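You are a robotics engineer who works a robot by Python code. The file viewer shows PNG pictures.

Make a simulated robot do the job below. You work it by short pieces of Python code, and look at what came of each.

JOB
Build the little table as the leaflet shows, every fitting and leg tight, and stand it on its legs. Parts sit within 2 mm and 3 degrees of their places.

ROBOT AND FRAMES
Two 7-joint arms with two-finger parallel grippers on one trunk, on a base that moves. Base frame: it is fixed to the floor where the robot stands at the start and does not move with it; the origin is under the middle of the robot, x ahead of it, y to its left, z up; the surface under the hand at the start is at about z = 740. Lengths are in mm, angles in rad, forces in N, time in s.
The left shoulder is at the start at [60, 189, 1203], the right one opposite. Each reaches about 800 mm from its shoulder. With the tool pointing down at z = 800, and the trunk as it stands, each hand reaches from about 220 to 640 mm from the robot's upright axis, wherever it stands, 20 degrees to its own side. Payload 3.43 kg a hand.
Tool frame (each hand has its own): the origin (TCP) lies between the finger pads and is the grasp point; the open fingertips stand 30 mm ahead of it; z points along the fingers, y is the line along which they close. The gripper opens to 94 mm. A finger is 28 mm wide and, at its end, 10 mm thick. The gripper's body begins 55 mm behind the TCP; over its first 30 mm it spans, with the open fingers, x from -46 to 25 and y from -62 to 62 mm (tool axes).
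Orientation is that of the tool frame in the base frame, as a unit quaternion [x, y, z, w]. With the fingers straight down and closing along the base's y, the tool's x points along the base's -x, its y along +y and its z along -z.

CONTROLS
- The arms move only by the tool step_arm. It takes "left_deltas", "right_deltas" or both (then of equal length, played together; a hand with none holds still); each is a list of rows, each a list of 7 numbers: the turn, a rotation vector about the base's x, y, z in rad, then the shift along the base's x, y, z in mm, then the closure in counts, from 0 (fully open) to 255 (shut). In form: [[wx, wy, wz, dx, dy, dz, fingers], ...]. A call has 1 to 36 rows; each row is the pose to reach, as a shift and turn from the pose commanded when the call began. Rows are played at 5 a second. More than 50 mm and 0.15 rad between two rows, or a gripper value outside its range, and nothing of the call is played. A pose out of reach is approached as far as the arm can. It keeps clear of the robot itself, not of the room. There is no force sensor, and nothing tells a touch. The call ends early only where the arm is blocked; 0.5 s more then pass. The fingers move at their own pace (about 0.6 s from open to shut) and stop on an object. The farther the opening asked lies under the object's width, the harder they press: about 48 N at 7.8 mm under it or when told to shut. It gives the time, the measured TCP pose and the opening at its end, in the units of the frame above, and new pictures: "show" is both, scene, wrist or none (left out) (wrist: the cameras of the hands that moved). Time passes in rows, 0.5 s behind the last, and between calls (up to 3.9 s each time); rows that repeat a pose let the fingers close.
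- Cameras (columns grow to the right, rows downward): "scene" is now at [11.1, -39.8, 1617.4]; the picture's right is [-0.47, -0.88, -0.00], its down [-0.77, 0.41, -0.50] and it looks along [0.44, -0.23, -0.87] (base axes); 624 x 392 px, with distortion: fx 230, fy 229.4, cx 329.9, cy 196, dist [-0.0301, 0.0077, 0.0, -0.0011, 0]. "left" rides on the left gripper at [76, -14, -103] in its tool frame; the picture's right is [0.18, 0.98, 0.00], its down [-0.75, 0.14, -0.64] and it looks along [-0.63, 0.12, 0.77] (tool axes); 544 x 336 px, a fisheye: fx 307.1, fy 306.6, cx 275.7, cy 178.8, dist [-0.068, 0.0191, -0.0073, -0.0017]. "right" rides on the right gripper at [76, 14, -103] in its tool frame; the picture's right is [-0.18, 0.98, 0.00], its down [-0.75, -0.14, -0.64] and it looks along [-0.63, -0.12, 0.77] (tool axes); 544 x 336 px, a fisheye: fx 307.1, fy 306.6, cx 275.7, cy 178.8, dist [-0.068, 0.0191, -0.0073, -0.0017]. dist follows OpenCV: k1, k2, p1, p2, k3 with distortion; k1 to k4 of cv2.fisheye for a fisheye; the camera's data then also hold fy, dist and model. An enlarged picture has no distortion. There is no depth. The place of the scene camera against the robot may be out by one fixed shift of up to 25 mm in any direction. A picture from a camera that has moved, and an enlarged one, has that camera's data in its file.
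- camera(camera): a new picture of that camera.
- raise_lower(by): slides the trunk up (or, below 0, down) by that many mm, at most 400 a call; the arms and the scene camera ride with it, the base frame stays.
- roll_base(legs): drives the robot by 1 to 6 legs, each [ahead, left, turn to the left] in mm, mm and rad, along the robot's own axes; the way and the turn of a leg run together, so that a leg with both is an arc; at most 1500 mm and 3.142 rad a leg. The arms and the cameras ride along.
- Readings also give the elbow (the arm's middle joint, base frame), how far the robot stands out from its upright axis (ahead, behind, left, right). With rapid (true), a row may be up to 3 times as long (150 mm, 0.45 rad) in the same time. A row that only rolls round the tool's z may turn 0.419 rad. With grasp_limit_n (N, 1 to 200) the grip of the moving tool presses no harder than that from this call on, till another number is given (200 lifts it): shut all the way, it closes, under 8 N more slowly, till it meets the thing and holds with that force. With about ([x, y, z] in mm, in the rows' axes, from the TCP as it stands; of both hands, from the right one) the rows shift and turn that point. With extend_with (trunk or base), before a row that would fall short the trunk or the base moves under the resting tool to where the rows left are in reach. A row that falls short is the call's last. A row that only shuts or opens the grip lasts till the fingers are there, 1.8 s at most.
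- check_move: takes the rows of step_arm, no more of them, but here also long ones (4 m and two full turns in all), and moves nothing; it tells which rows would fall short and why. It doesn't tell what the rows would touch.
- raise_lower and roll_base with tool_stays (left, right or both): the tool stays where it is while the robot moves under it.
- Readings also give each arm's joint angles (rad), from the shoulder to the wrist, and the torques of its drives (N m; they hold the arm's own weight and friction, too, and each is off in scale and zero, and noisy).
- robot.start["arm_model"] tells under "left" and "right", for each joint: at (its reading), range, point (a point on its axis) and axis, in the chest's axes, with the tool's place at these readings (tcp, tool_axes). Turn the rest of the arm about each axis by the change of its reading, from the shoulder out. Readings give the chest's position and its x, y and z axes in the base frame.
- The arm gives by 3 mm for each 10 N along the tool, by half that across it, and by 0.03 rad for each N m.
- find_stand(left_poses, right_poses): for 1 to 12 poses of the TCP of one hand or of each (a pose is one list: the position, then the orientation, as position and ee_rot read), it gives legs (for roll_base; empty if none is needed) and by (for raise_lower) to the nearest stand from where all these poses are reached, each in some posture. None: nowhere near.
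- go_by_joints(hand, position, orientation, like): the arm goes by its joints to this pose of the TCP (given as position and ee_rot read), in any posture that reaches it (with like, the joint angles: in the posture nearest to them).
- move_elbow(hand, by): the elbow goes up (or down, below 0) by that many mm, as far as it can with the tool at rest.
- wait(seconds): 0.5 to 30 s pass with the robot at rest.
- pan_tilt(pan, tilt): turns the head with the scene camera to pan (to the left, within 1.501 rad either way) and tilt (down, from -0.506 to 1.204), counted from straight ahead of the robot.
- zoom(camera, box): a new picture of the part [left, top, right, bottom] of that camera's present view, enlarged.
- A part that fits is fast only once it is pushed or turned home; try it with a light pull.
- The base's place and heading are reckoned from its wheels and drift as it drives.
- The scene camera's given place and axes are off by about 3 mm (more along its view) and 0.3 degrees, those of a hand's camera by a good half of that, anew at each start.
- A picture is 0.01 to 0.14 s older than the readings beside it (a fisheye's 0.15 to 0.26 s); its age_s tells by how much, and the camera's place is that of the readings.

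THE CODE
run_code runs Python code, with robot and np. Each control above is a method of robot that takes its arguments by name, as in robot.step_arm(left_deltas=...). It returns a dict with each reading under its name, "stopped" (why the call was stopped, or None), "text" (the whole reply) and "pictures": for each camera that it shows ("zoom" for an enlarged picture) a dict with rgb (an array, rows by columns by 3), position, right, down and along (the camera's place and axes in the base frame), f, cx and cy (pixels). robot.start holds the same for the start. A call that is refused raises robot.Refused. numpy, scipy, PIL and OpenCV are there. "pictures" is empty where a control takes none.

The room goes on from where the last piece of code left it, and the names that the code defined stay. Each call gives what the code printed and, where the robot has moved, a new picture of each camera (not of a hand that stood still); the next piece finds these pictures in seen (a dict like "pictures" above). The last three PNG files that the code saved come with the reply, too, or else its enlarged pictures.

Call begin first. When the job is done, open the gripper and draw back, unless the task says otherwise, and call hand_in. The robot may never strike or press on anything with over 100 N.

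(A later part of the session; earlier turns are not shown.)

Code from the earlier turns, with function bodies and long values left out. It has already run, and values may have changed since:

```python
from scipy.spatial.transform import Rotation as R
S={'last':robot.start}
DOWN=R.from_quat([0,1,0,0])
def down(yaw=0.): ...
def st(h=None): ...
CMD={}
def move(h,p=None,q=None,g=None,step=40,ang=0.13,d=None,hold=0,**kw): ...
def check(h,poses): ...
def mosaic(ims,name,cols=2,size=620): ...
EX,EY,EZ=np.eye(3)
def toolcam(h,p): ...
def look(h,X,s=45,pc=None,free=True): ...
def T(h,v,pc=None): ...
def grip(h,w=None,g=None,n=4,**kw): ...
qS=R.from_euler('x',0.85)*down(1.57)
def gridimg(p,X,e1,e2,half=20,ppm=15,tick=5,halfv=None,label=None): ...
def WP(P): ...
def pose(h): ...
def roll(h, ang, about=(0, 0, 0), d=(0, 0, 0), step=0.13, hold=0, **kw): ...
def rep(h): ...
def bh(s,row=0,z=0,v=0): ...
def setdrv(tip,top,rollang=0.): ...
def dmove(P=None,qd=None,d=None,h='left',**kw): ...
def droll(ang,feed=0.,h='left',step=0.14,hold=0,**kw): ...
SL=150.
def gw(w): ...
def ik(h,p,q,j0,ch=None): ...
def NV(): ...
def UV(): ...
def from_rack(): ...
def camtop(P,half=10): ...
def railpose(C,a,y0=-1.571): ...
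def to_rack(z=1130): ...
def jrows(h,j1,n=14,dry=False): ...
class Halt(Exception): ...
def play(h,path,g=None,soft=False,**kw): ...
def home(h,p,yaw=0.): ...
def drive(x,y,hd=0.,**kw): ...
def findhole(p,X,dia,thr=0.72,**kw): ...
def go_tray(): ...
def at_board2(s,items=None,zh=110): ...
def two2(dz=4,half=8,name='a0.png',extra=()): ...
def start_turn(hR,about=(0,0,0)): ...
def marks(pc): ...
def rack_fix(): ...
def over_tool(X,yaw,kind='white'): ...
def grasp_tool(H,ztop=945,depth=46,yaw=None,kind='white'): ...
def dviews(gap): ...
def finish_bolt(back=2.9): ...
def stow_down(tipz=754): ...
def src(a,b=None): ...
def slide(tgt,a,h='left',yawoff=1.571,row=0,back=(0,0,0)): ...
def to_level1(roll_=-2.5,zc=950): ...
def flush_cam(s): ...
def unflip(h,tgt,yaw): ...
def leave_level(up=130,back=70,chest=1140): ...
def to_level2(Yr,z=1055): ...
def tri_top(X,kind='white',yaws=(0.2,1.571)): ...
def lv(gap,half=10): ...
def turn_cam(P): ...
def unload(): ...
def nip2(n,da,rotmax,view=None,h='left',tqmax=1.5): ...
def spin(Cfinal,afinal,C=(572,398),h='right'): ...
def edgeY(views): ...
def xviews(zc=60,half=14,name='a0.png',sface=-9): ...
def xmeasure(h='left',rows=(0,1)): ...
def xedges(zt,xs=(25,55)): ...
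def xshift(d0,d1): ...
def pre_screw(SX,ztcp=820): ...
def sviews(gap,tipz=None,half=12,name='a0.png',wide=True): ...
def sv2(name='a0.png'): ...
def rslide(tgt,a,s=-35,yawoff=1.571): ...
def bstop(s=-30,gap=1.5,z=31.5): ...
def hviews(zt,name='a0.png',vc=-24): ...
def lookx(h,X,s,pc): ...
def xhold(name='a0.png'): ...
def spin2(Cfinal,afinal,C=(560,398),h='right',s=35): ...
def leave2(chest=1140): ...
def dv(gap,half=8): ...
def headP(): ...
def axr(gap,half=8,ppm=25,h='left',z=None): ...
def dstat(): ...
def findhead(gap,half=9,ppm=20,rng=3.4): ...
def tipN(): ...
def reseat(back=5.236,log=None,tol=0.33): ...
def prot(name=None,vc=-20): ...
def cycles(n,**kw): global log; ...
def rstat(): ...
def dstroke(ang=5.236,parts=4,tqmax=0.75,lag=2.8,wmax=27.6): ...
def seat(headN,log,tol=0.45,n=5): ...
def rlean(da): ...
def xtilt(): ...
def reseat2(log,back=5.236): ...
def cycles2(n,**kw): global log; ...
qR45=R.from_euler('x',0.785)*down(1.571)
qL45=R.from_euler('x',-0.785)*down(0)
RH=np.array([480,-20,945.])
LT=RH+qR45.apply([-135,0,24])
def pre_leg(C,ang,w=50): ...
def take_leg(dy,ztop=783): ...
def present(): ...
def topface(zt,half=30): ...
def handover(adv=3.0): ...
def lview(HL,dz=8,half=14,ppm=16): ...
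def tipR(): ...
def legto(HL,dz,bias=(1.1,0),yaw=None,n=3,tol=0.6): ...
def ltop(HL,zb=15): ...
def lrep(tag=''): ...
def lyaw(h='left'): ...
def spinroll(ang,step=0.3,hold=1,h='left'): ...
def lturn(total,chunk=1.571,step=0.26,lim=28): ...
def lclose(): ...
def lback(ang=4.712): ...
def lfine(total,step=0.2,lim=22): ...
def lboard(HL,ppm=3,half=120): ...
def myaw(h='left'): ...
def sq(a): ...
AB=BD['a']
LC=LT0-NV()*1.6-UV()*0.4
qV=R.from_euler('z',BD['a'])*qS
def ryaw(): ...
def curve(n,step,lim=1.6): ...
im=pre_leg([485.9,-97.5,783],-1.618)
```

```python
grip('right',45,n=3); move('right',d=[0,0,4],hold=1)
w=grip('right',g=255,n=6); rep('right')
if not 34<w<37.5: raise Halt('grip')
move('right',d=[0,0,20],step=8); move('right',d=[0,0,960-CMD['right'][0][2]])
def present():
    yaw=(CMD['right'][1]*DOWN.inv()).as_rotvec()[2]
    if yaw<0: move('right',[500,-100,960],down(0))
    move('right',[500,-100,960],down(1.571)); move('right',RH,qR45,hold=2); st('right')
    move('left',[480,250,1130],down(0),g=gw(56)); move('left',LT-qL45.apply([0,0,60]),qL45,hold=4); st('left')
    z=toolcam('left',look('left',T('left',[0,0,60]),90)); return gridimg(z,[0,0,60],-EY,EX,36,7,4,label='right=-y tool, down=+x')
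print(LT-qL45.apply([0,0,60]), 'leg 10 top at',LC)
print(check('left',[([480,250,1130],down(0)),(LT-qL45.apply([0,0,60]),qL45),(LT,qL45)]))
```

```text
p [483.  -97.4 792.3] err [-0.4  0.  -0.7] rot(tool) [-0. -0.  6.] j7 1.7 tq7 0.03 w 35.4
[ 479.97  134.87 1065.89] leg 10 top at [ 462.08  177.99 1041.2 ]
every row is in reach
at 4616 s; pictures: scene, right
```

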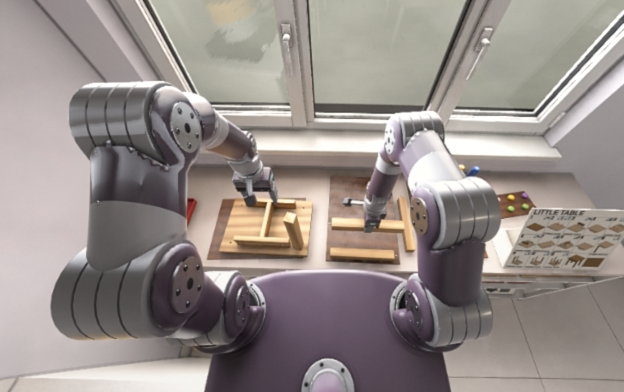

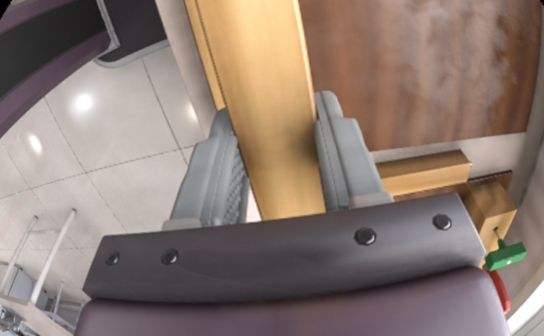

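```python
RH=np.array([480.,-110,985]); LT=np.array([479.97,2.46,1063.44])
print(check('left',[([480,200,1160],down(0)),(LT-qL45.apply([0,0,60]),qL45),(LT,qL45),([560,40,1110],down(0)),([654,60,1075],down(0)),([654,169,1075],down(0)),([654,169,1045],down(0))]))
print(check('right',[([500,-120,960],down(0)),([500,-120,970],down(1.571)),(RH,qR45),(RH-qR45.apply([0,0,75]),qR45)]))
```

```text
every row is in reach
right hand would fall short: row 2, 3, 4 (row 2: joint 7 at its end (1 is at the shoulder); short by 4.0 mm and 1.431 rad; another posture of the arm reaches the last pose; with extend_with the robot looks for a place from which the rows are in reach)
at 4616 s; pictures: scene
```

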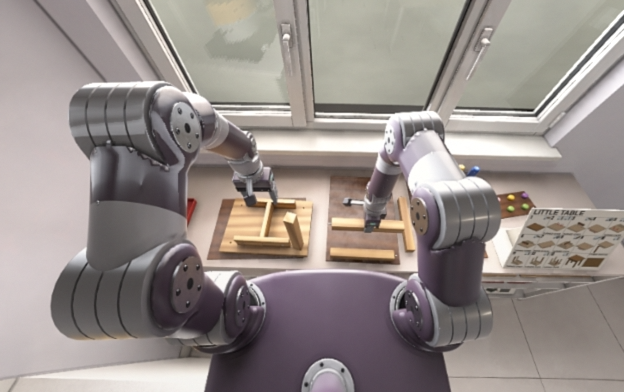

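```python
def present():
    yaw=(CMD['right'][1]*DOWN.inv()).as_rotvec()[2]
    if yaw<0: move('right',[500,-120,960],down(0))
    move('right',[500,-120,970],down(1.571)); print(check('right',[(RH,qR45),(RH-qR45.apply([0,0,75]),qR45)])); move('right',RH,qR45,hold=2); st('right')
    move('left',[480,200,1160],down(0),g=gw(56)); move('left',LT-qL45.apply([0,0,60]),qL45,hold=4); st('left')
    z=toolcam('left',look('left',T('left',[0,0,60]),90)); return gridimg(z,[0,0,60],-EY,EX,36,7,4,label='right=-y tool, down=+x')
def handover(adv=3.0):
    move('left',d=qL45.apply([0,0,adv]),hold=1)
    w=grip('left',g=255,n=6); rep('left'); rep('right')
    if not 34<w<37.5: raise Halt('left grip')
    grip('right',60,n=4); move('right',d=-qR45.apply([0,0,75]),step=20,g=0); rep('left')
    move('left',[560,40,1110],down(0),ang=0.1)
mosaic([present()],'m.png')
```

```text
every row is in reach
right p [ 479.6 -109.8  983.7] x [-0.009, -0.708, -0.706] z [0.005, 0.706, -0.708] grip 35.4 j [0.349, 0.646, 1.131, 1.127, 1.038, 0.883, -2.85]
left p [ 478.9   44.2 1105.5] x [-1.0, -0.013, -0.003] z [0.011, -0.703, -0.711] grip 56.7 j [-0.157, 0.105, 1.248, 1.356, 1.302, 0.803, -0.963]
at 4628 s; pictures: scene, right, left, m.png
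```

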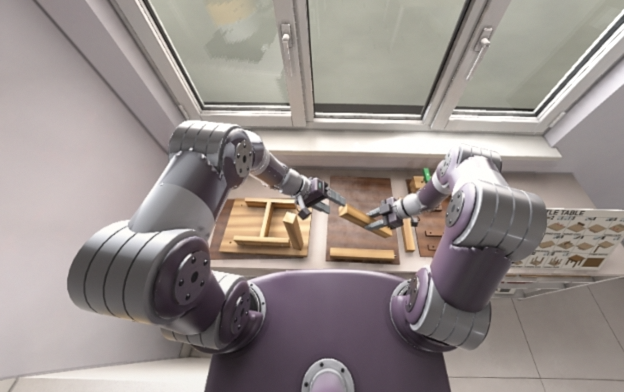

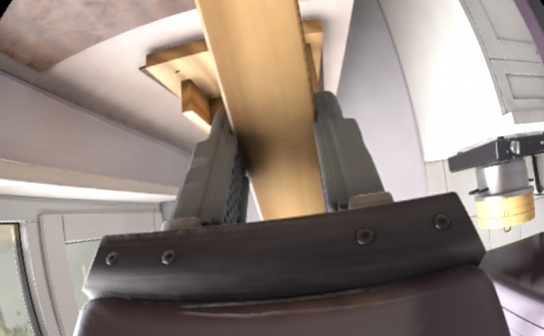

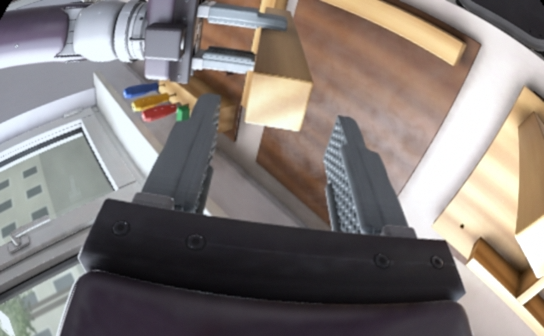

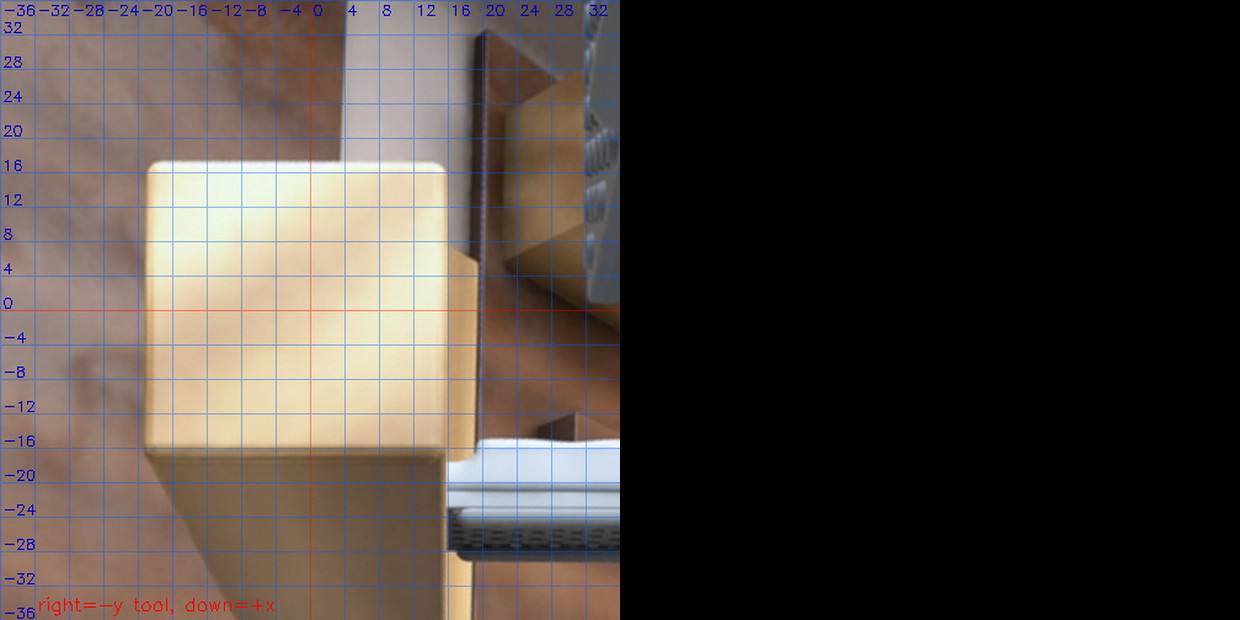

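```python
move('left',d=qL45.apply([-1.2,2.0,50]),step=15,hold=4); mosaic([topface(10)],'m.png'); rep('left')
```

```text
p [ 479.8    9.7 1069.5] err [-1.4 -1.2  0.4] rot(tool) [ -5. -11.  -7.] j7 -1.014 tq7 -0.01 w 56.7
at 4629 s; pictures: scene, left, m.png
```

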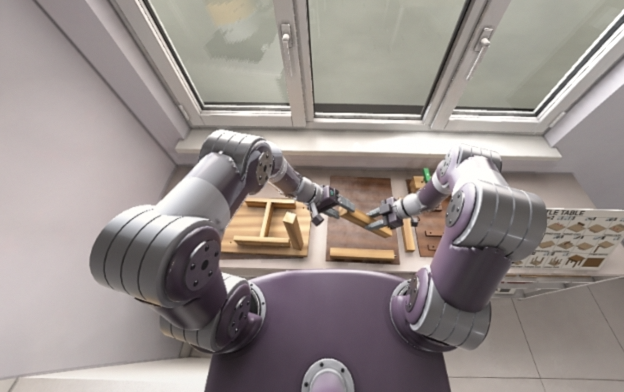

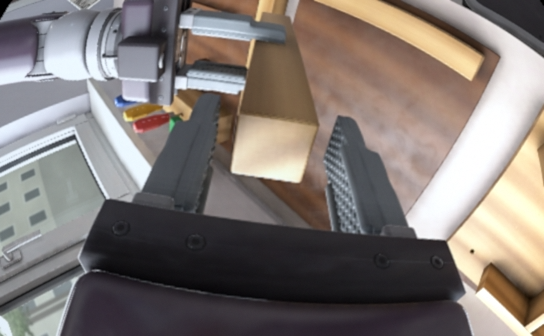

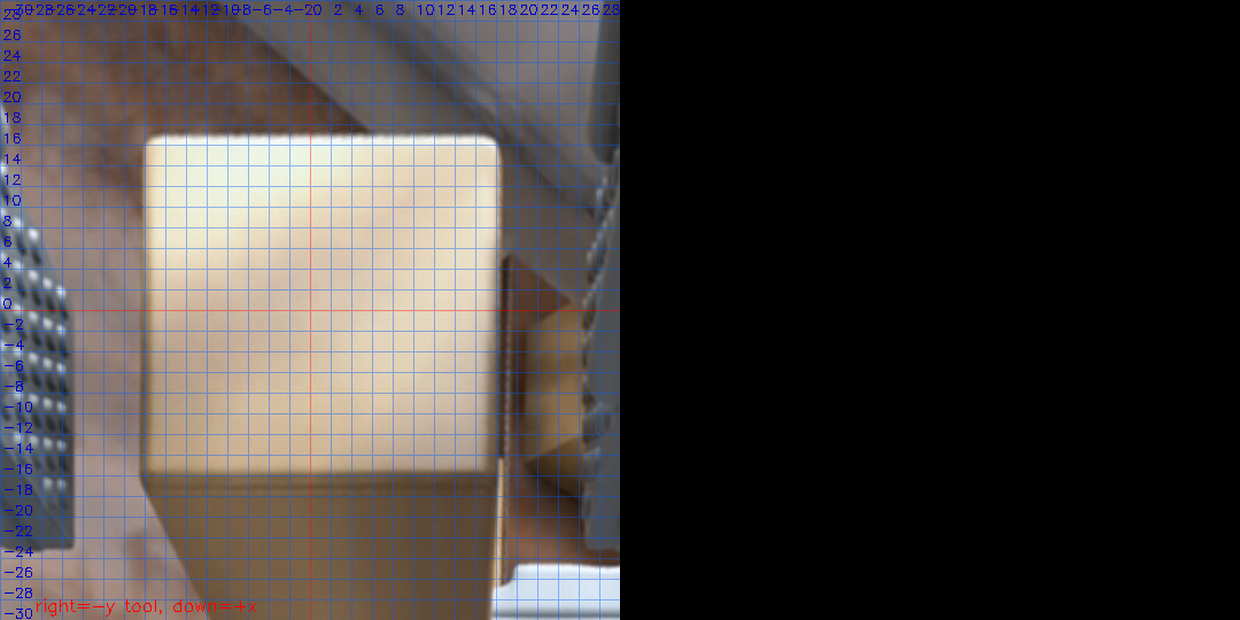

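```python
move('left',d=qL45.apply([-1.0,-0.4,0]))
handover(4.5); move('left',hold=3); st('left')
tf=topface(10)
print(check('right',[([500,-160,930],qV),([560,-120,830],qV)]))
mosaic([tf],'m.png')
```

```text
p [ 482.7    7.6 1067.5] err [0.5 0.2 1.3] rot(tool) [-3. -8. -3.] j7 -1.014 tq7 0.17 w 35.6
p [ 479.9 -109.9  983.5] err [-0.1  0.1 -1.5] rot(tool) [4. 3. 9.] j7 -2.85 tq7 -0.25 w 35.4
p [ 481.4    6.8 1066.4] err [-0.8 -0.6  0.2] rot(tool) [-11.  -5.  -8.] j7 -1.005 tq7 0.07 w 35.4
left p [ 560.5   41.1 1110.8] x [-1.0, -0.004, -0.01] z [0.01, 0.001, -1.0] grip 35.4 j [-0.459, 0.565, 0.541, 1.321, -0.005, 0.703, 0.463]
right hand would fall short: row 2 (row 2: joint 6 at its end (1 is at the shoulder); short by 10.0 mm and 0.0 rad; another posture of the arm reaches the last pose; with extend_with the robot looks for a place from which the rows are in reach)
at 4638 s; pictures: scene, right, left, m.png
```

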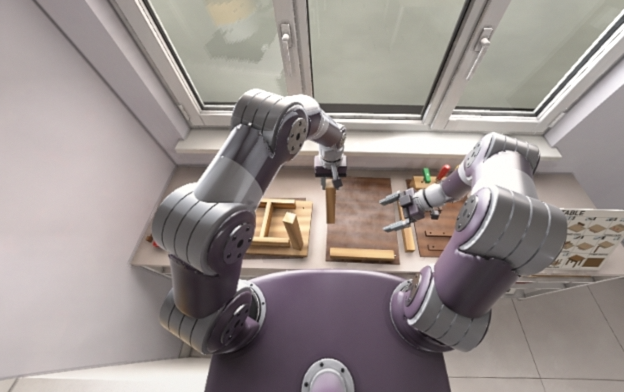

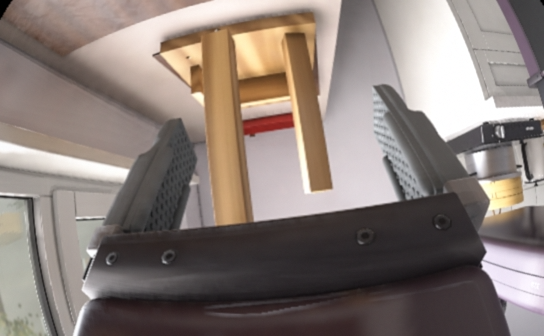

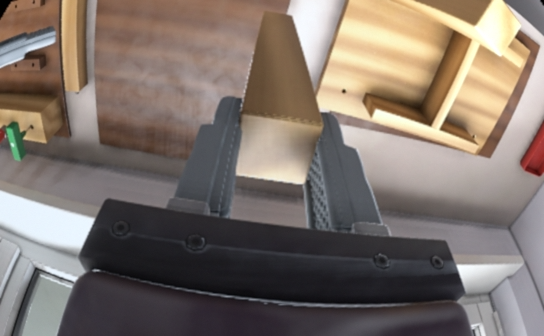

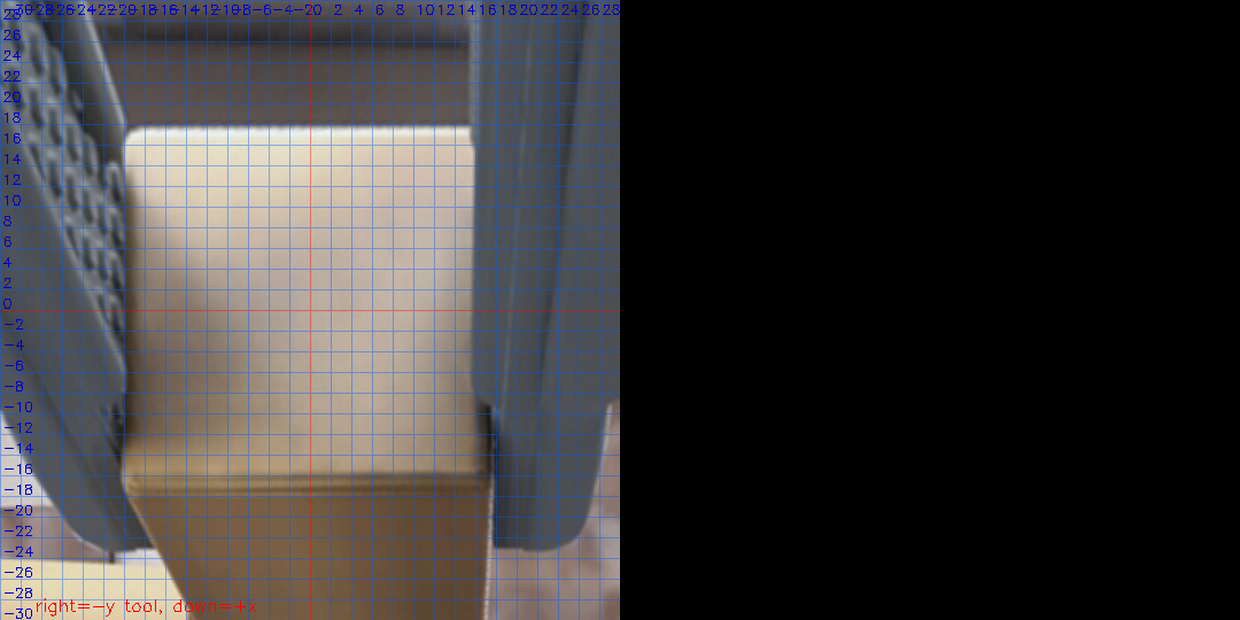

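```python
H2=bh(-SL,1); print(H2,S['last']['chest position'])
def vpose(H,az,d=100,z=55,dp=0.):
    q=R.from_euler('z',az-np.pi/2)*R.from_euler('x',-dp)*qS
    return H-d*np.array([np.cos(az),np.sin(az),0])+[0,0,z],q
jr=np.array(S['last']['right_joint angles'])
for az in (0.7,0.9,1.1,1.3):
    for d in (85,120):
        p,q=vpose(H2,az,d); j,e=ik('right',p,q,jr); print(az,d,j.round(2),round(e,1),check('right',[([500,-160,930],qV),(p,q)])[:110])
```

```text
[653.98 167.46 771.2 ] [58.8, 51.2, 1325.4]
0.7 85 [-0.45  1.4   1.03  0.4   2.79  0.56 -3.  ] 0.1 every row is in reach
0.7 120 [-0.42  1.31  1.29  0.25  2.76  0.58 -3.  ] 0.1 every row is in reach
0.9 85 [-0.33  1.47  0.86  0.49  2.34  0.6  -2.84] 0.0 every row is in reach
0.9 120 [-0.27  1.39  0.96  0.57  2.37  0.68 -2.94] 0.0 every row is in reach
1.1 85 [-0.23  1.58  0.67  0.48  1.89  0.65 -2.62] 0.0 every row is in reach
1.1 120 [-0.16  1.5   0.78  0.53  1.9   0.69 -2.72] 0.0 every row is in reach
1.3 85 [-0.17  1.79  0.35  0.46  1.49  0.75 -2.4 ] 0.0 every row is in reach
1.3 120 [-0.1   1.71  0.46  0.5   1.49  0.78 -2.49] 0.0 every row is in reach
at 4638 s; pictures: scene
```

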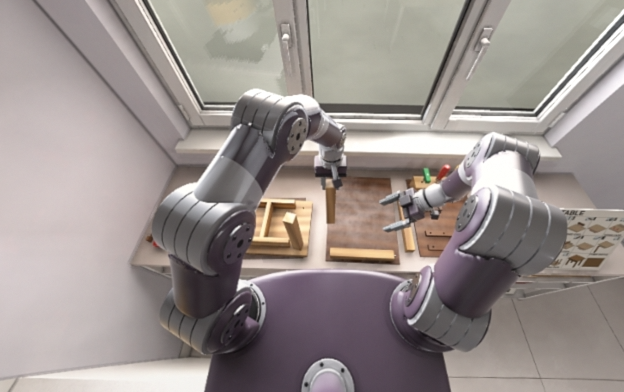

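```python
HL=H2.copy(); setdrv([0,0,291.5],[0,0,10])
move('left',[650,70,1095],down(AB)); move('left',HL+[0,0,291.5+20],down(AB),step=25,hold=2); st('left')
AZ=1.15; VD=np.array([np.cos(AZ),np.sin(AZ),0]); VR=np.array([np.sin(AZ),-np.cos(AZ),0])
p,q=vpose(HL,AZ,105); move('right',[500,-160,930],qV); move('right',p-VD*60+[0,0,20],q); move('right',p,q,hold=4); st('right'); st('left')
def lview(HL,dz=8,half=14,ppm=16):
    z=look('right',HL+[0,0,dz],45,free=False); return gridimg(z,HL+[0,0,dz],VR,-EZ,half,ppm,2,label='right=VR, board at -%d'%dz)
lrep(); mosaic([lview(HL,12,half=24,ppm=12)]+ltop(HL,33),'m.png')
```

```text
left p [ 655.5  169.  1084.9] x [-0.999, 0.038, -0.005] z [0.005, 0.005, -1.0] grip 35.4 j [-0.143, 0.827, 0.424, 1.065, -0.007, 0.817, 0.106]
right p [611.7  72.8 822.2] x [-0.276, -0.604, -0.748] z [0.304, 0.683, -0.664] grip 93.9 j [-0.178, 1.543, 0.651, 0.581, 1.826, 0.691, -2.656]
left p [ 655.8  169.3 1085.7] x [-0.999, 0.036, -0.003] z [0.003, 0.003, -1.0] grip 35.4 j [-0.143, 0.808, 0.421, 1.073, -0.007, 0.831, 0.106]
 tip N 2.7 U 2.8 Z 23.0 | err N 1.7 U 1.9 Z 3.0 | rot [-3. -3. -7.] tq7 -0.03 j7 0.106 w 35.4
at 4646 s; pictures: scene, right, left, m.png
```

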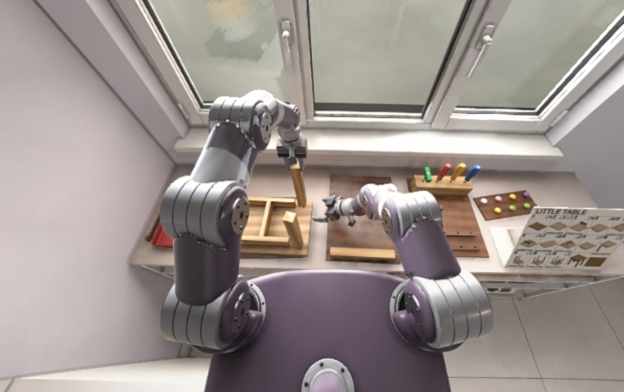

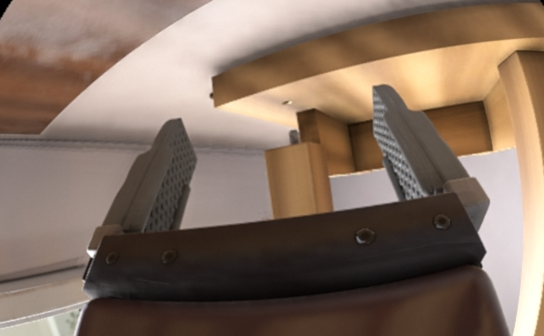

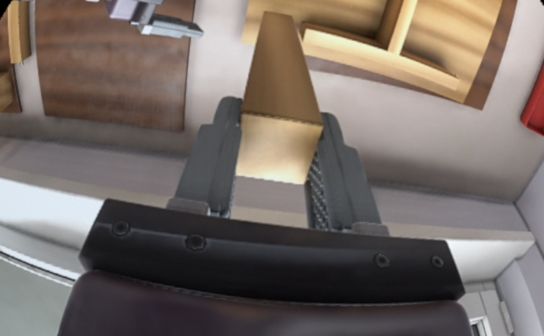

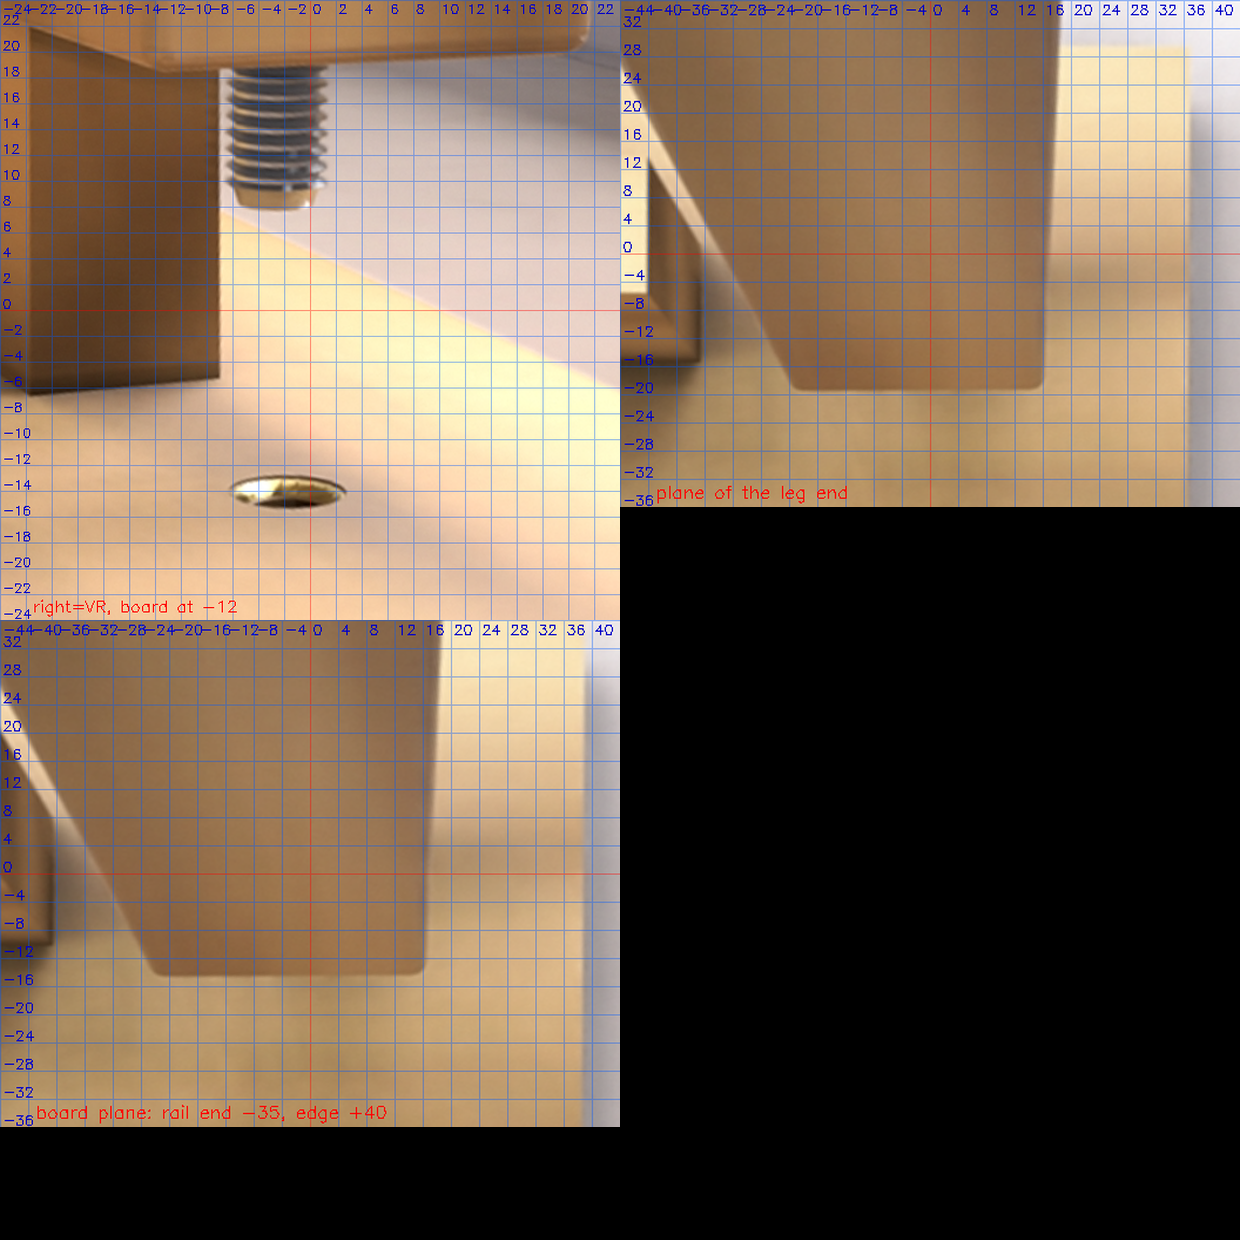

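```python
ims=[]; rec=[]
def rec_():
    p,q=pose('left'); t=p+q.apply([0,0,291.5])-HL; rec.append((t@VR,q.apply(EX)@VR,q.apply(EY)@VR,t[2])); print(np.round(rec[-1],2),S['last']['left_joint angles'][6])
move('left',d=[0,0,-10],hold=3); rec_(); ims.append(lview(HL,6))
for k in range(2):
    roll('left',-1.37,hold=4); rec_(); ims.append(lview(HL,6))
mosaic(ims,'m.png')
```

```text
[ 1.2  -0.93 -0.38 11.3 ] 0.11
[-1.26  0.18 -0.98  9.82] 1.482
[-1.34  1.   -0.02  9.8 ] 2.845
at 4654 s; pictures: scene, left, m.png
```

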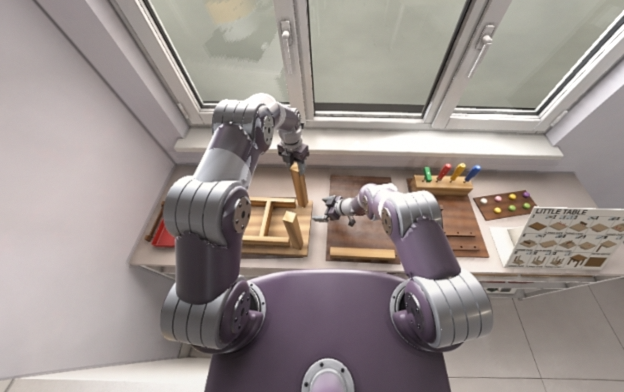

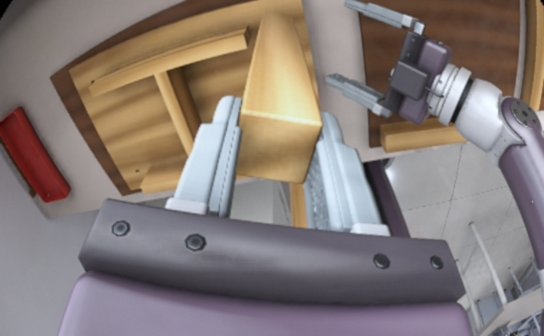

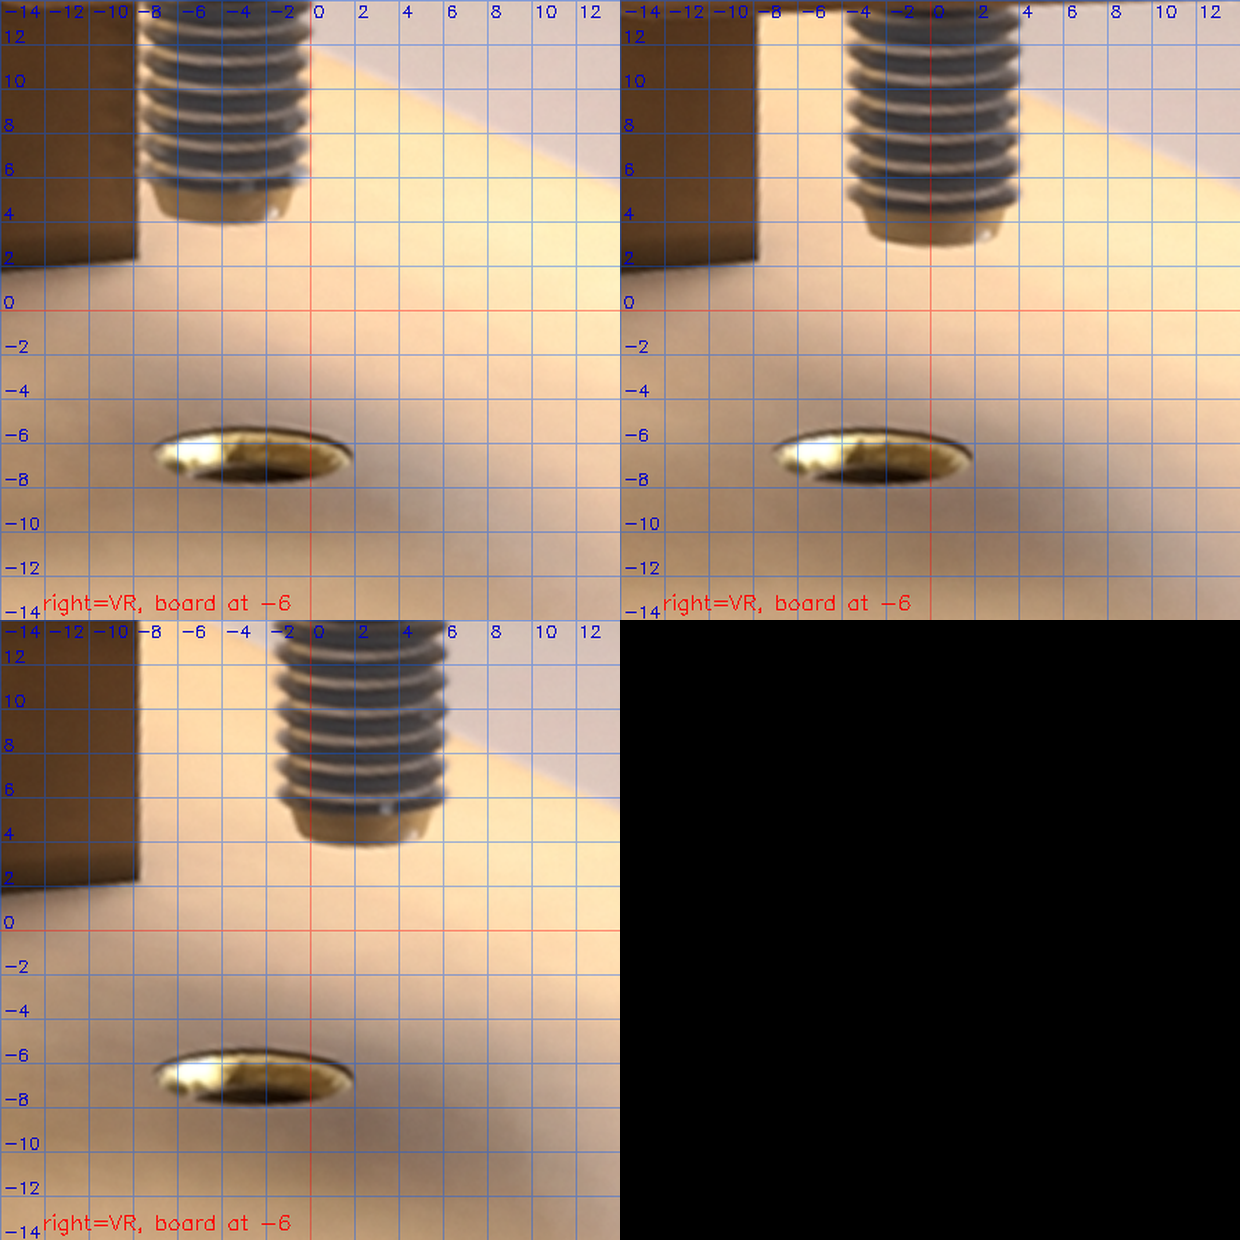

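```python
setdrv([4.85,-1.9,291.5],[-0.3,0,9.5]); y0=lyaw()
legto(HL,3,bias=(-1.6,0.2),yaw=y0); dmove(d=[0,0,0],hold=2); lrep()
mosaic([lview(HL,4)]+ltop(HL,15),'m.png')
```

```text
tip N -1.4 U 0.8 Z 4.2 2.838
 tip N -1.4 U 0.8 Z 4.2 | err N -0.5 U 0.9 Z 1.2 | rot [-3. -6. -2.] tq7 -0.05 j7 2.838 w 35.4
at 4658 s; pictures: scene, left, m.png
```

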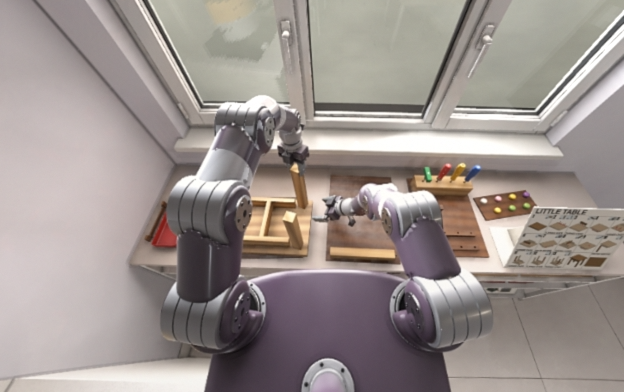

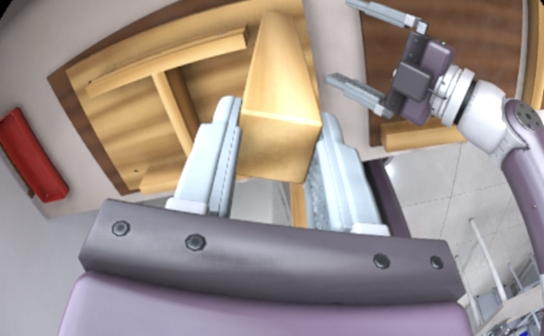

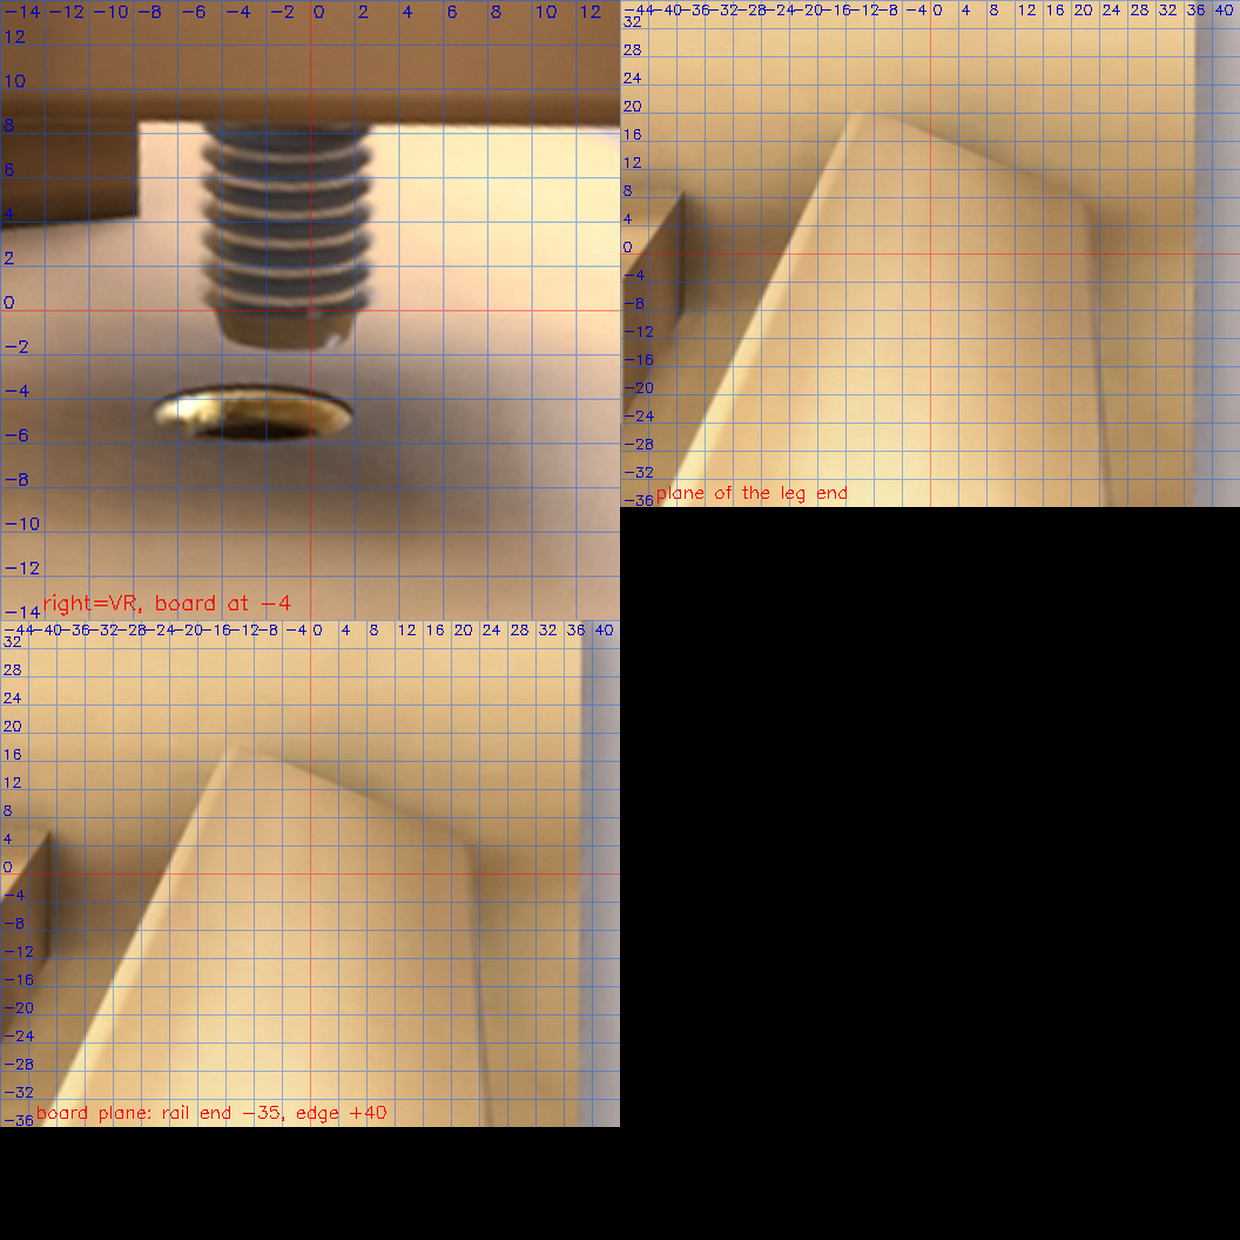

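```python
dmove(d=-NV()*0.9+UV()*0.9,hold=2); lrep()
def lower(n=7,lim=3.4):
    for k in range(n):
        dmove(d=[0,0,-1.2],hold=1); lrep()
        if (pose('left')[0]-CMD['left'][0])[2]>lim: break
    dmove(d=[0,0,0],hold=2)
lower()
mosaic([lview(HL,4)]+ltop(HL,11.5),'m.png')
```

```text
tip N -2.1 U 0.8 Z 4.4 | err N -0.3 U 0.0 Z 1.4 | rot [-3. -6. -2.] tq7 -0.02 j7 2.838 w 35.4
 tip N -1.8 U 1.2 Z 2.5 | err N -0.0 U 0.4 Z 0.7 | rot [-3. -6. -2.] tq7 -0.06 j7 2.838 w 35.4
 tip N -2.4 U 1.4 Z 1.1 | err N -0.6 U 0.6 Z 0.5 | rot [-3. -6. -2.] tq7 -0.01 j7 2.838 w 35.4
 tip N -2.1 U 2.4 Z 0.2 | err N -0.3 U 1.6 Z 0.8 | rot [-3. -6. -2.] tq7 -0.01 j7 2.838 w 35.4
 tip N -1.5 U 2.2 Z -0.8 | err N 0.3 U 1.4 Z 1.0 | rot [-3. -6. -2.] tq7 0.0 j7 2.836 w 35.4
 tip N -0.7 U 1.4 Z -2.6 | err N 1.1 U 0.6 Z 0.4 | rot [-3. -6. -2.] tq7 -0.06 j7 2.836 w 35.4
 tip N -0.7 U 2.3 Z -1.7 | err N -0.1 U 1.4 Z 2.5 | rot [-2. -2. -2.] tq7 0.01 j7 2.836 w 35.4
 tip N -0.7 U 2.3 Z -1.7 | err N 0.5 U 1.4 Z 3.7 | rot [-2. -4. -2.] tq7 -0.07 j7 2.836 w 35.4
at 4663 s; pictures: scene, left, m.png
```

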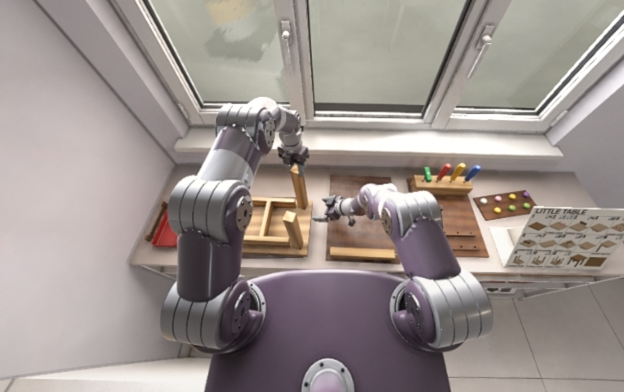

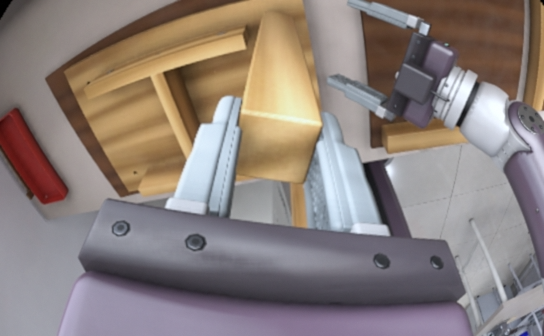

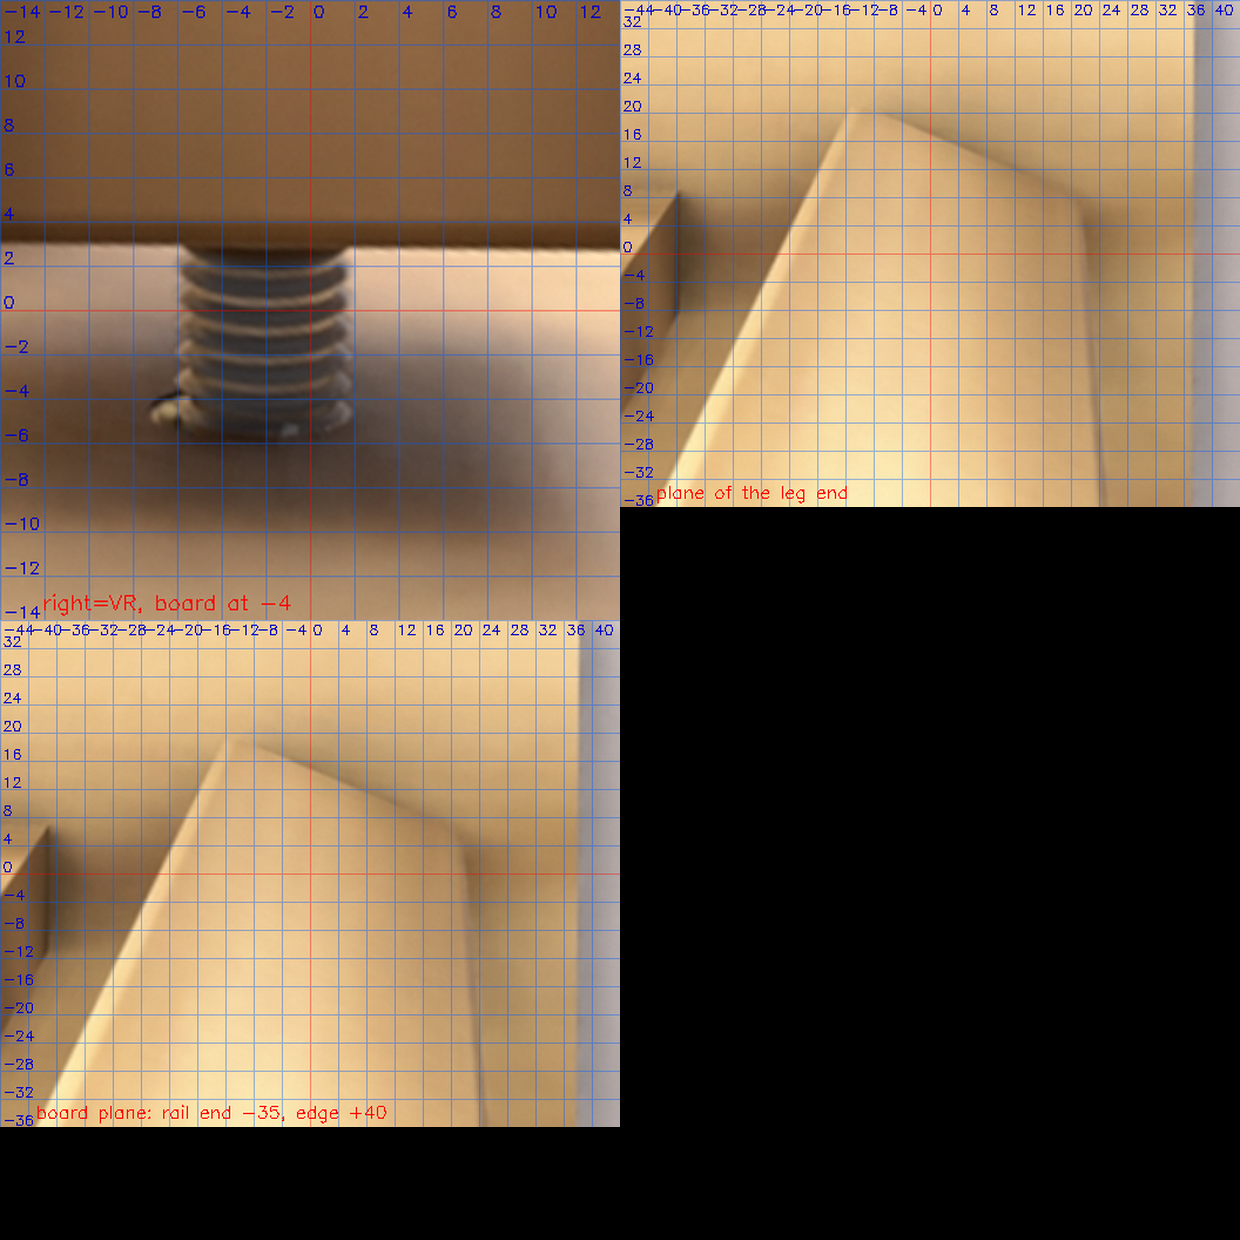

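```python
ims=[]; Y0=lyaw()-AB; print('start yaw',Y0); TURN=0
dmove(d=-NV()*0.4+[0,0,-0.6])
for k in range(6):
    droll(0.95,feed=0.19,step=0.12,hold=1); TURN+=0.95; lrep(k)
    if k in(0,2,5): ims.append(lview(HL,4))
    if abs(dstat()['rot'])>35: break
def pulltest():
    z0=tipR()[2]; up=0
    for k in range(6):
        dmove(d=[0,0,1.7],hold=1); up+=1.7
        if (pose('left')[0]-CMD['left'][0])[2]<-2.3: break
    dmove(d=[0,0,0],hold=2); lrep('pull'); print('rose %.1f of %.1f'%(tipR()[2]-z0,up))
pulltest(); ims.append(lview(HL,4)); dmove(d=[0,0,-3.4],hold=2); lrep()
mosaic(ims,'m.png')
```

```text
start yaw 2.7399384849152195
0 tip N 0.2 U 2.1 Z -2.0 | err N 1.4 U 0.3 Z 4.1 | rot [-3. -3. -3.] tq7 -0.03 j7 1.909 w 35.4
1 tip N -0.2 U 1.4 Z -2.3 | err N 0.8 U 0.0 Z 4.0 | rot [-3.  1. -9.] tq7 -0.07 j7 0.97 w 35.4
2 tip N -1.3 U -0.0 Z -3.6 | err N -1.0 U 0.9 Z 2.9 | rot [ 7. -1. -2.] tq7 0.03 j7 -0.012 w 35.4
3 tip N -2.9 U 0.1 Z -3.8 | err N -0.7 U 0.2 Z 2.9 | rot [ 8. -0. -7.] tq7 -0.02 j7 -0.977 w 35.4
4 tip N -2.9 U 1.7 Z -4.0 | err N -1.3 U 0.5 Z 2.9 | rot [ 4. -1. -7.] tq7 -0.03 j7 -1.936 w 35.4
5 tip N -1.7 U 1.6 Z -3.9 | err N 0.1 U -1.2 Z 3.2 | rot [ 7. -4. -5.] tq7 -0.04 j7 -2.868 w 35.4
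pull tip N -1.7 U 3.1 Z -3.3 | err N 0.4 U 1.1 Z -3.0 | rot [ 4. -6. -6.] tq7 0.01 j7 -2.868 w 35.4
rose 0.6 of 6.8
 tip N -2.4 U 2.8 Z -3.3 | err N 0.9 U 1.3 Z 0.4 | rot [  4. -10.  -6.] tq7 0.03 j7 -2.871 w 35.4
at 4679 s; pictures: scene, left, m.png
```

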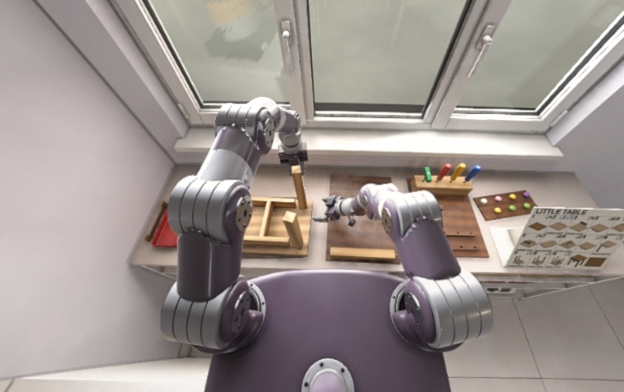

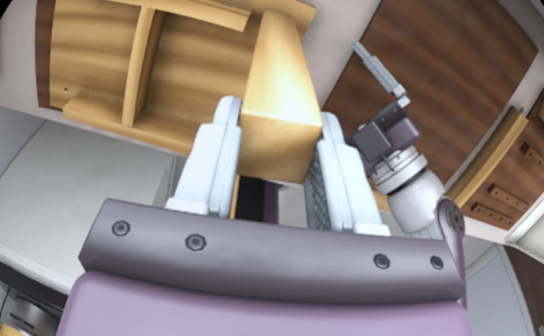

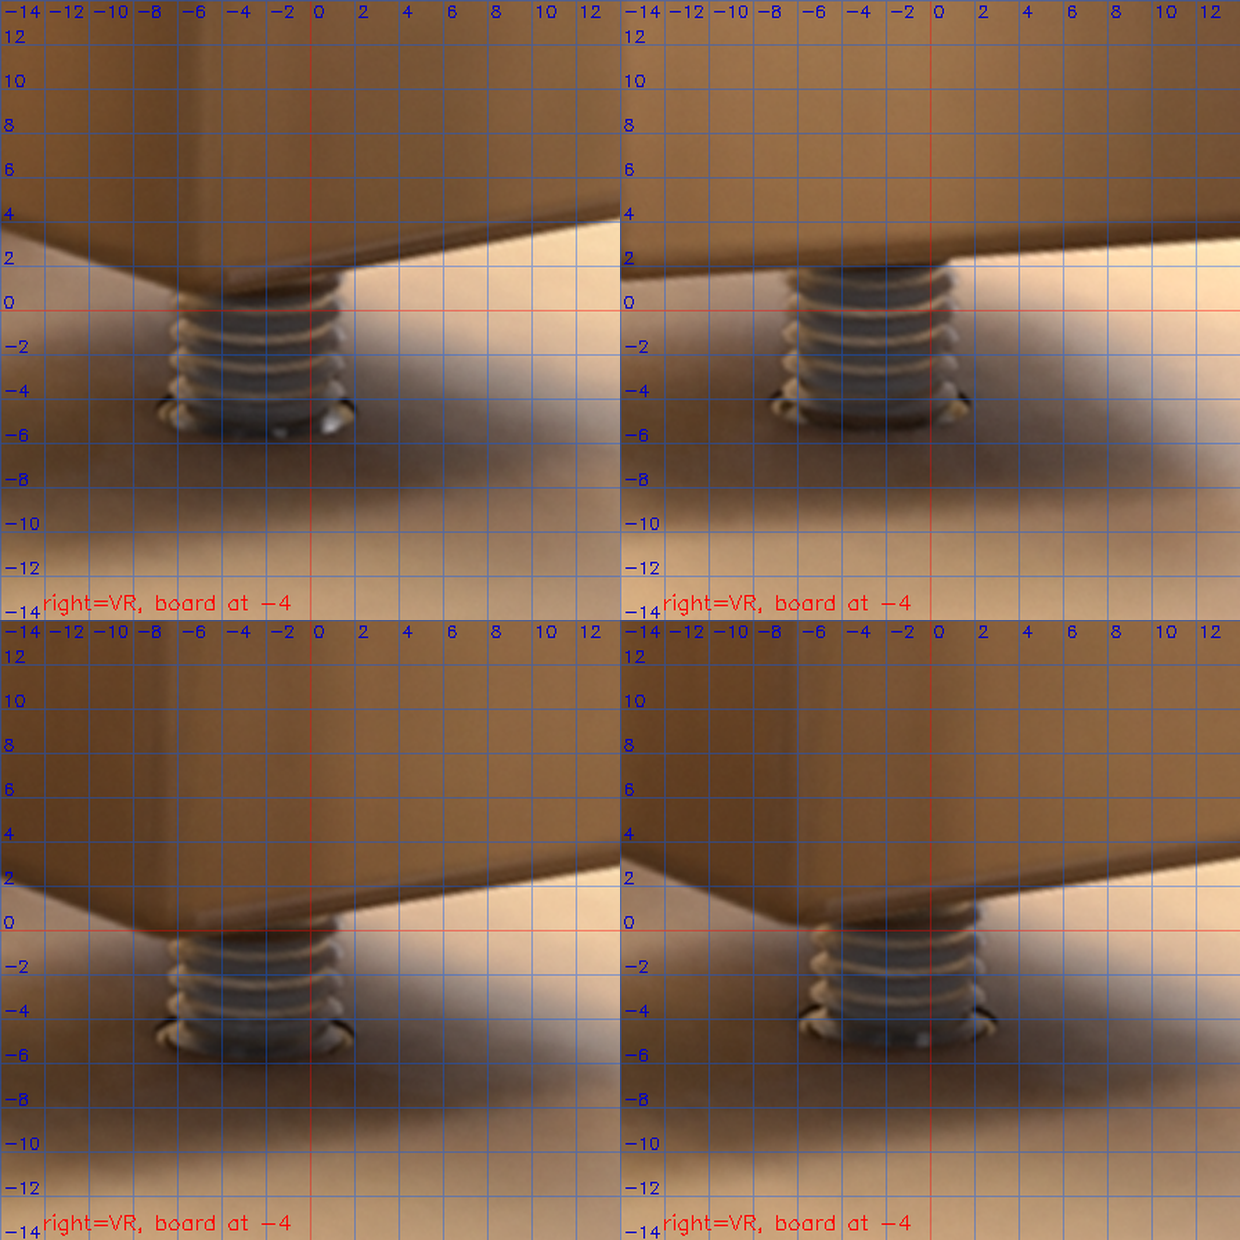

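```python
grip('left',66,n=5); y0=lyaw(); p=CMD['left'][0].copy()
move('left',p,down(y0),hold=4); lrep(); a=topface(10)
spinroll(-4.712,hold=4); lrep(); b=topface(10)
mosaic([a,b],'m.png')
```

```text
tip N 2.3 U 4.0 Z -2.8 | err N 0.4 U 1.1 Z 0.9 | rot [ -2. -10.  -8.] tq7 -0.02 j7 -2.864 w 66.6
 tip N 2.2 U -0.2 Z -3.5 | err N 0.9 U 1.0 Z 0.2 | rot [-4. -8. -7.] tq7 -0.06 j7 1.861 w 66.6
at 4686 s; pictures: scene, left, m.png
```

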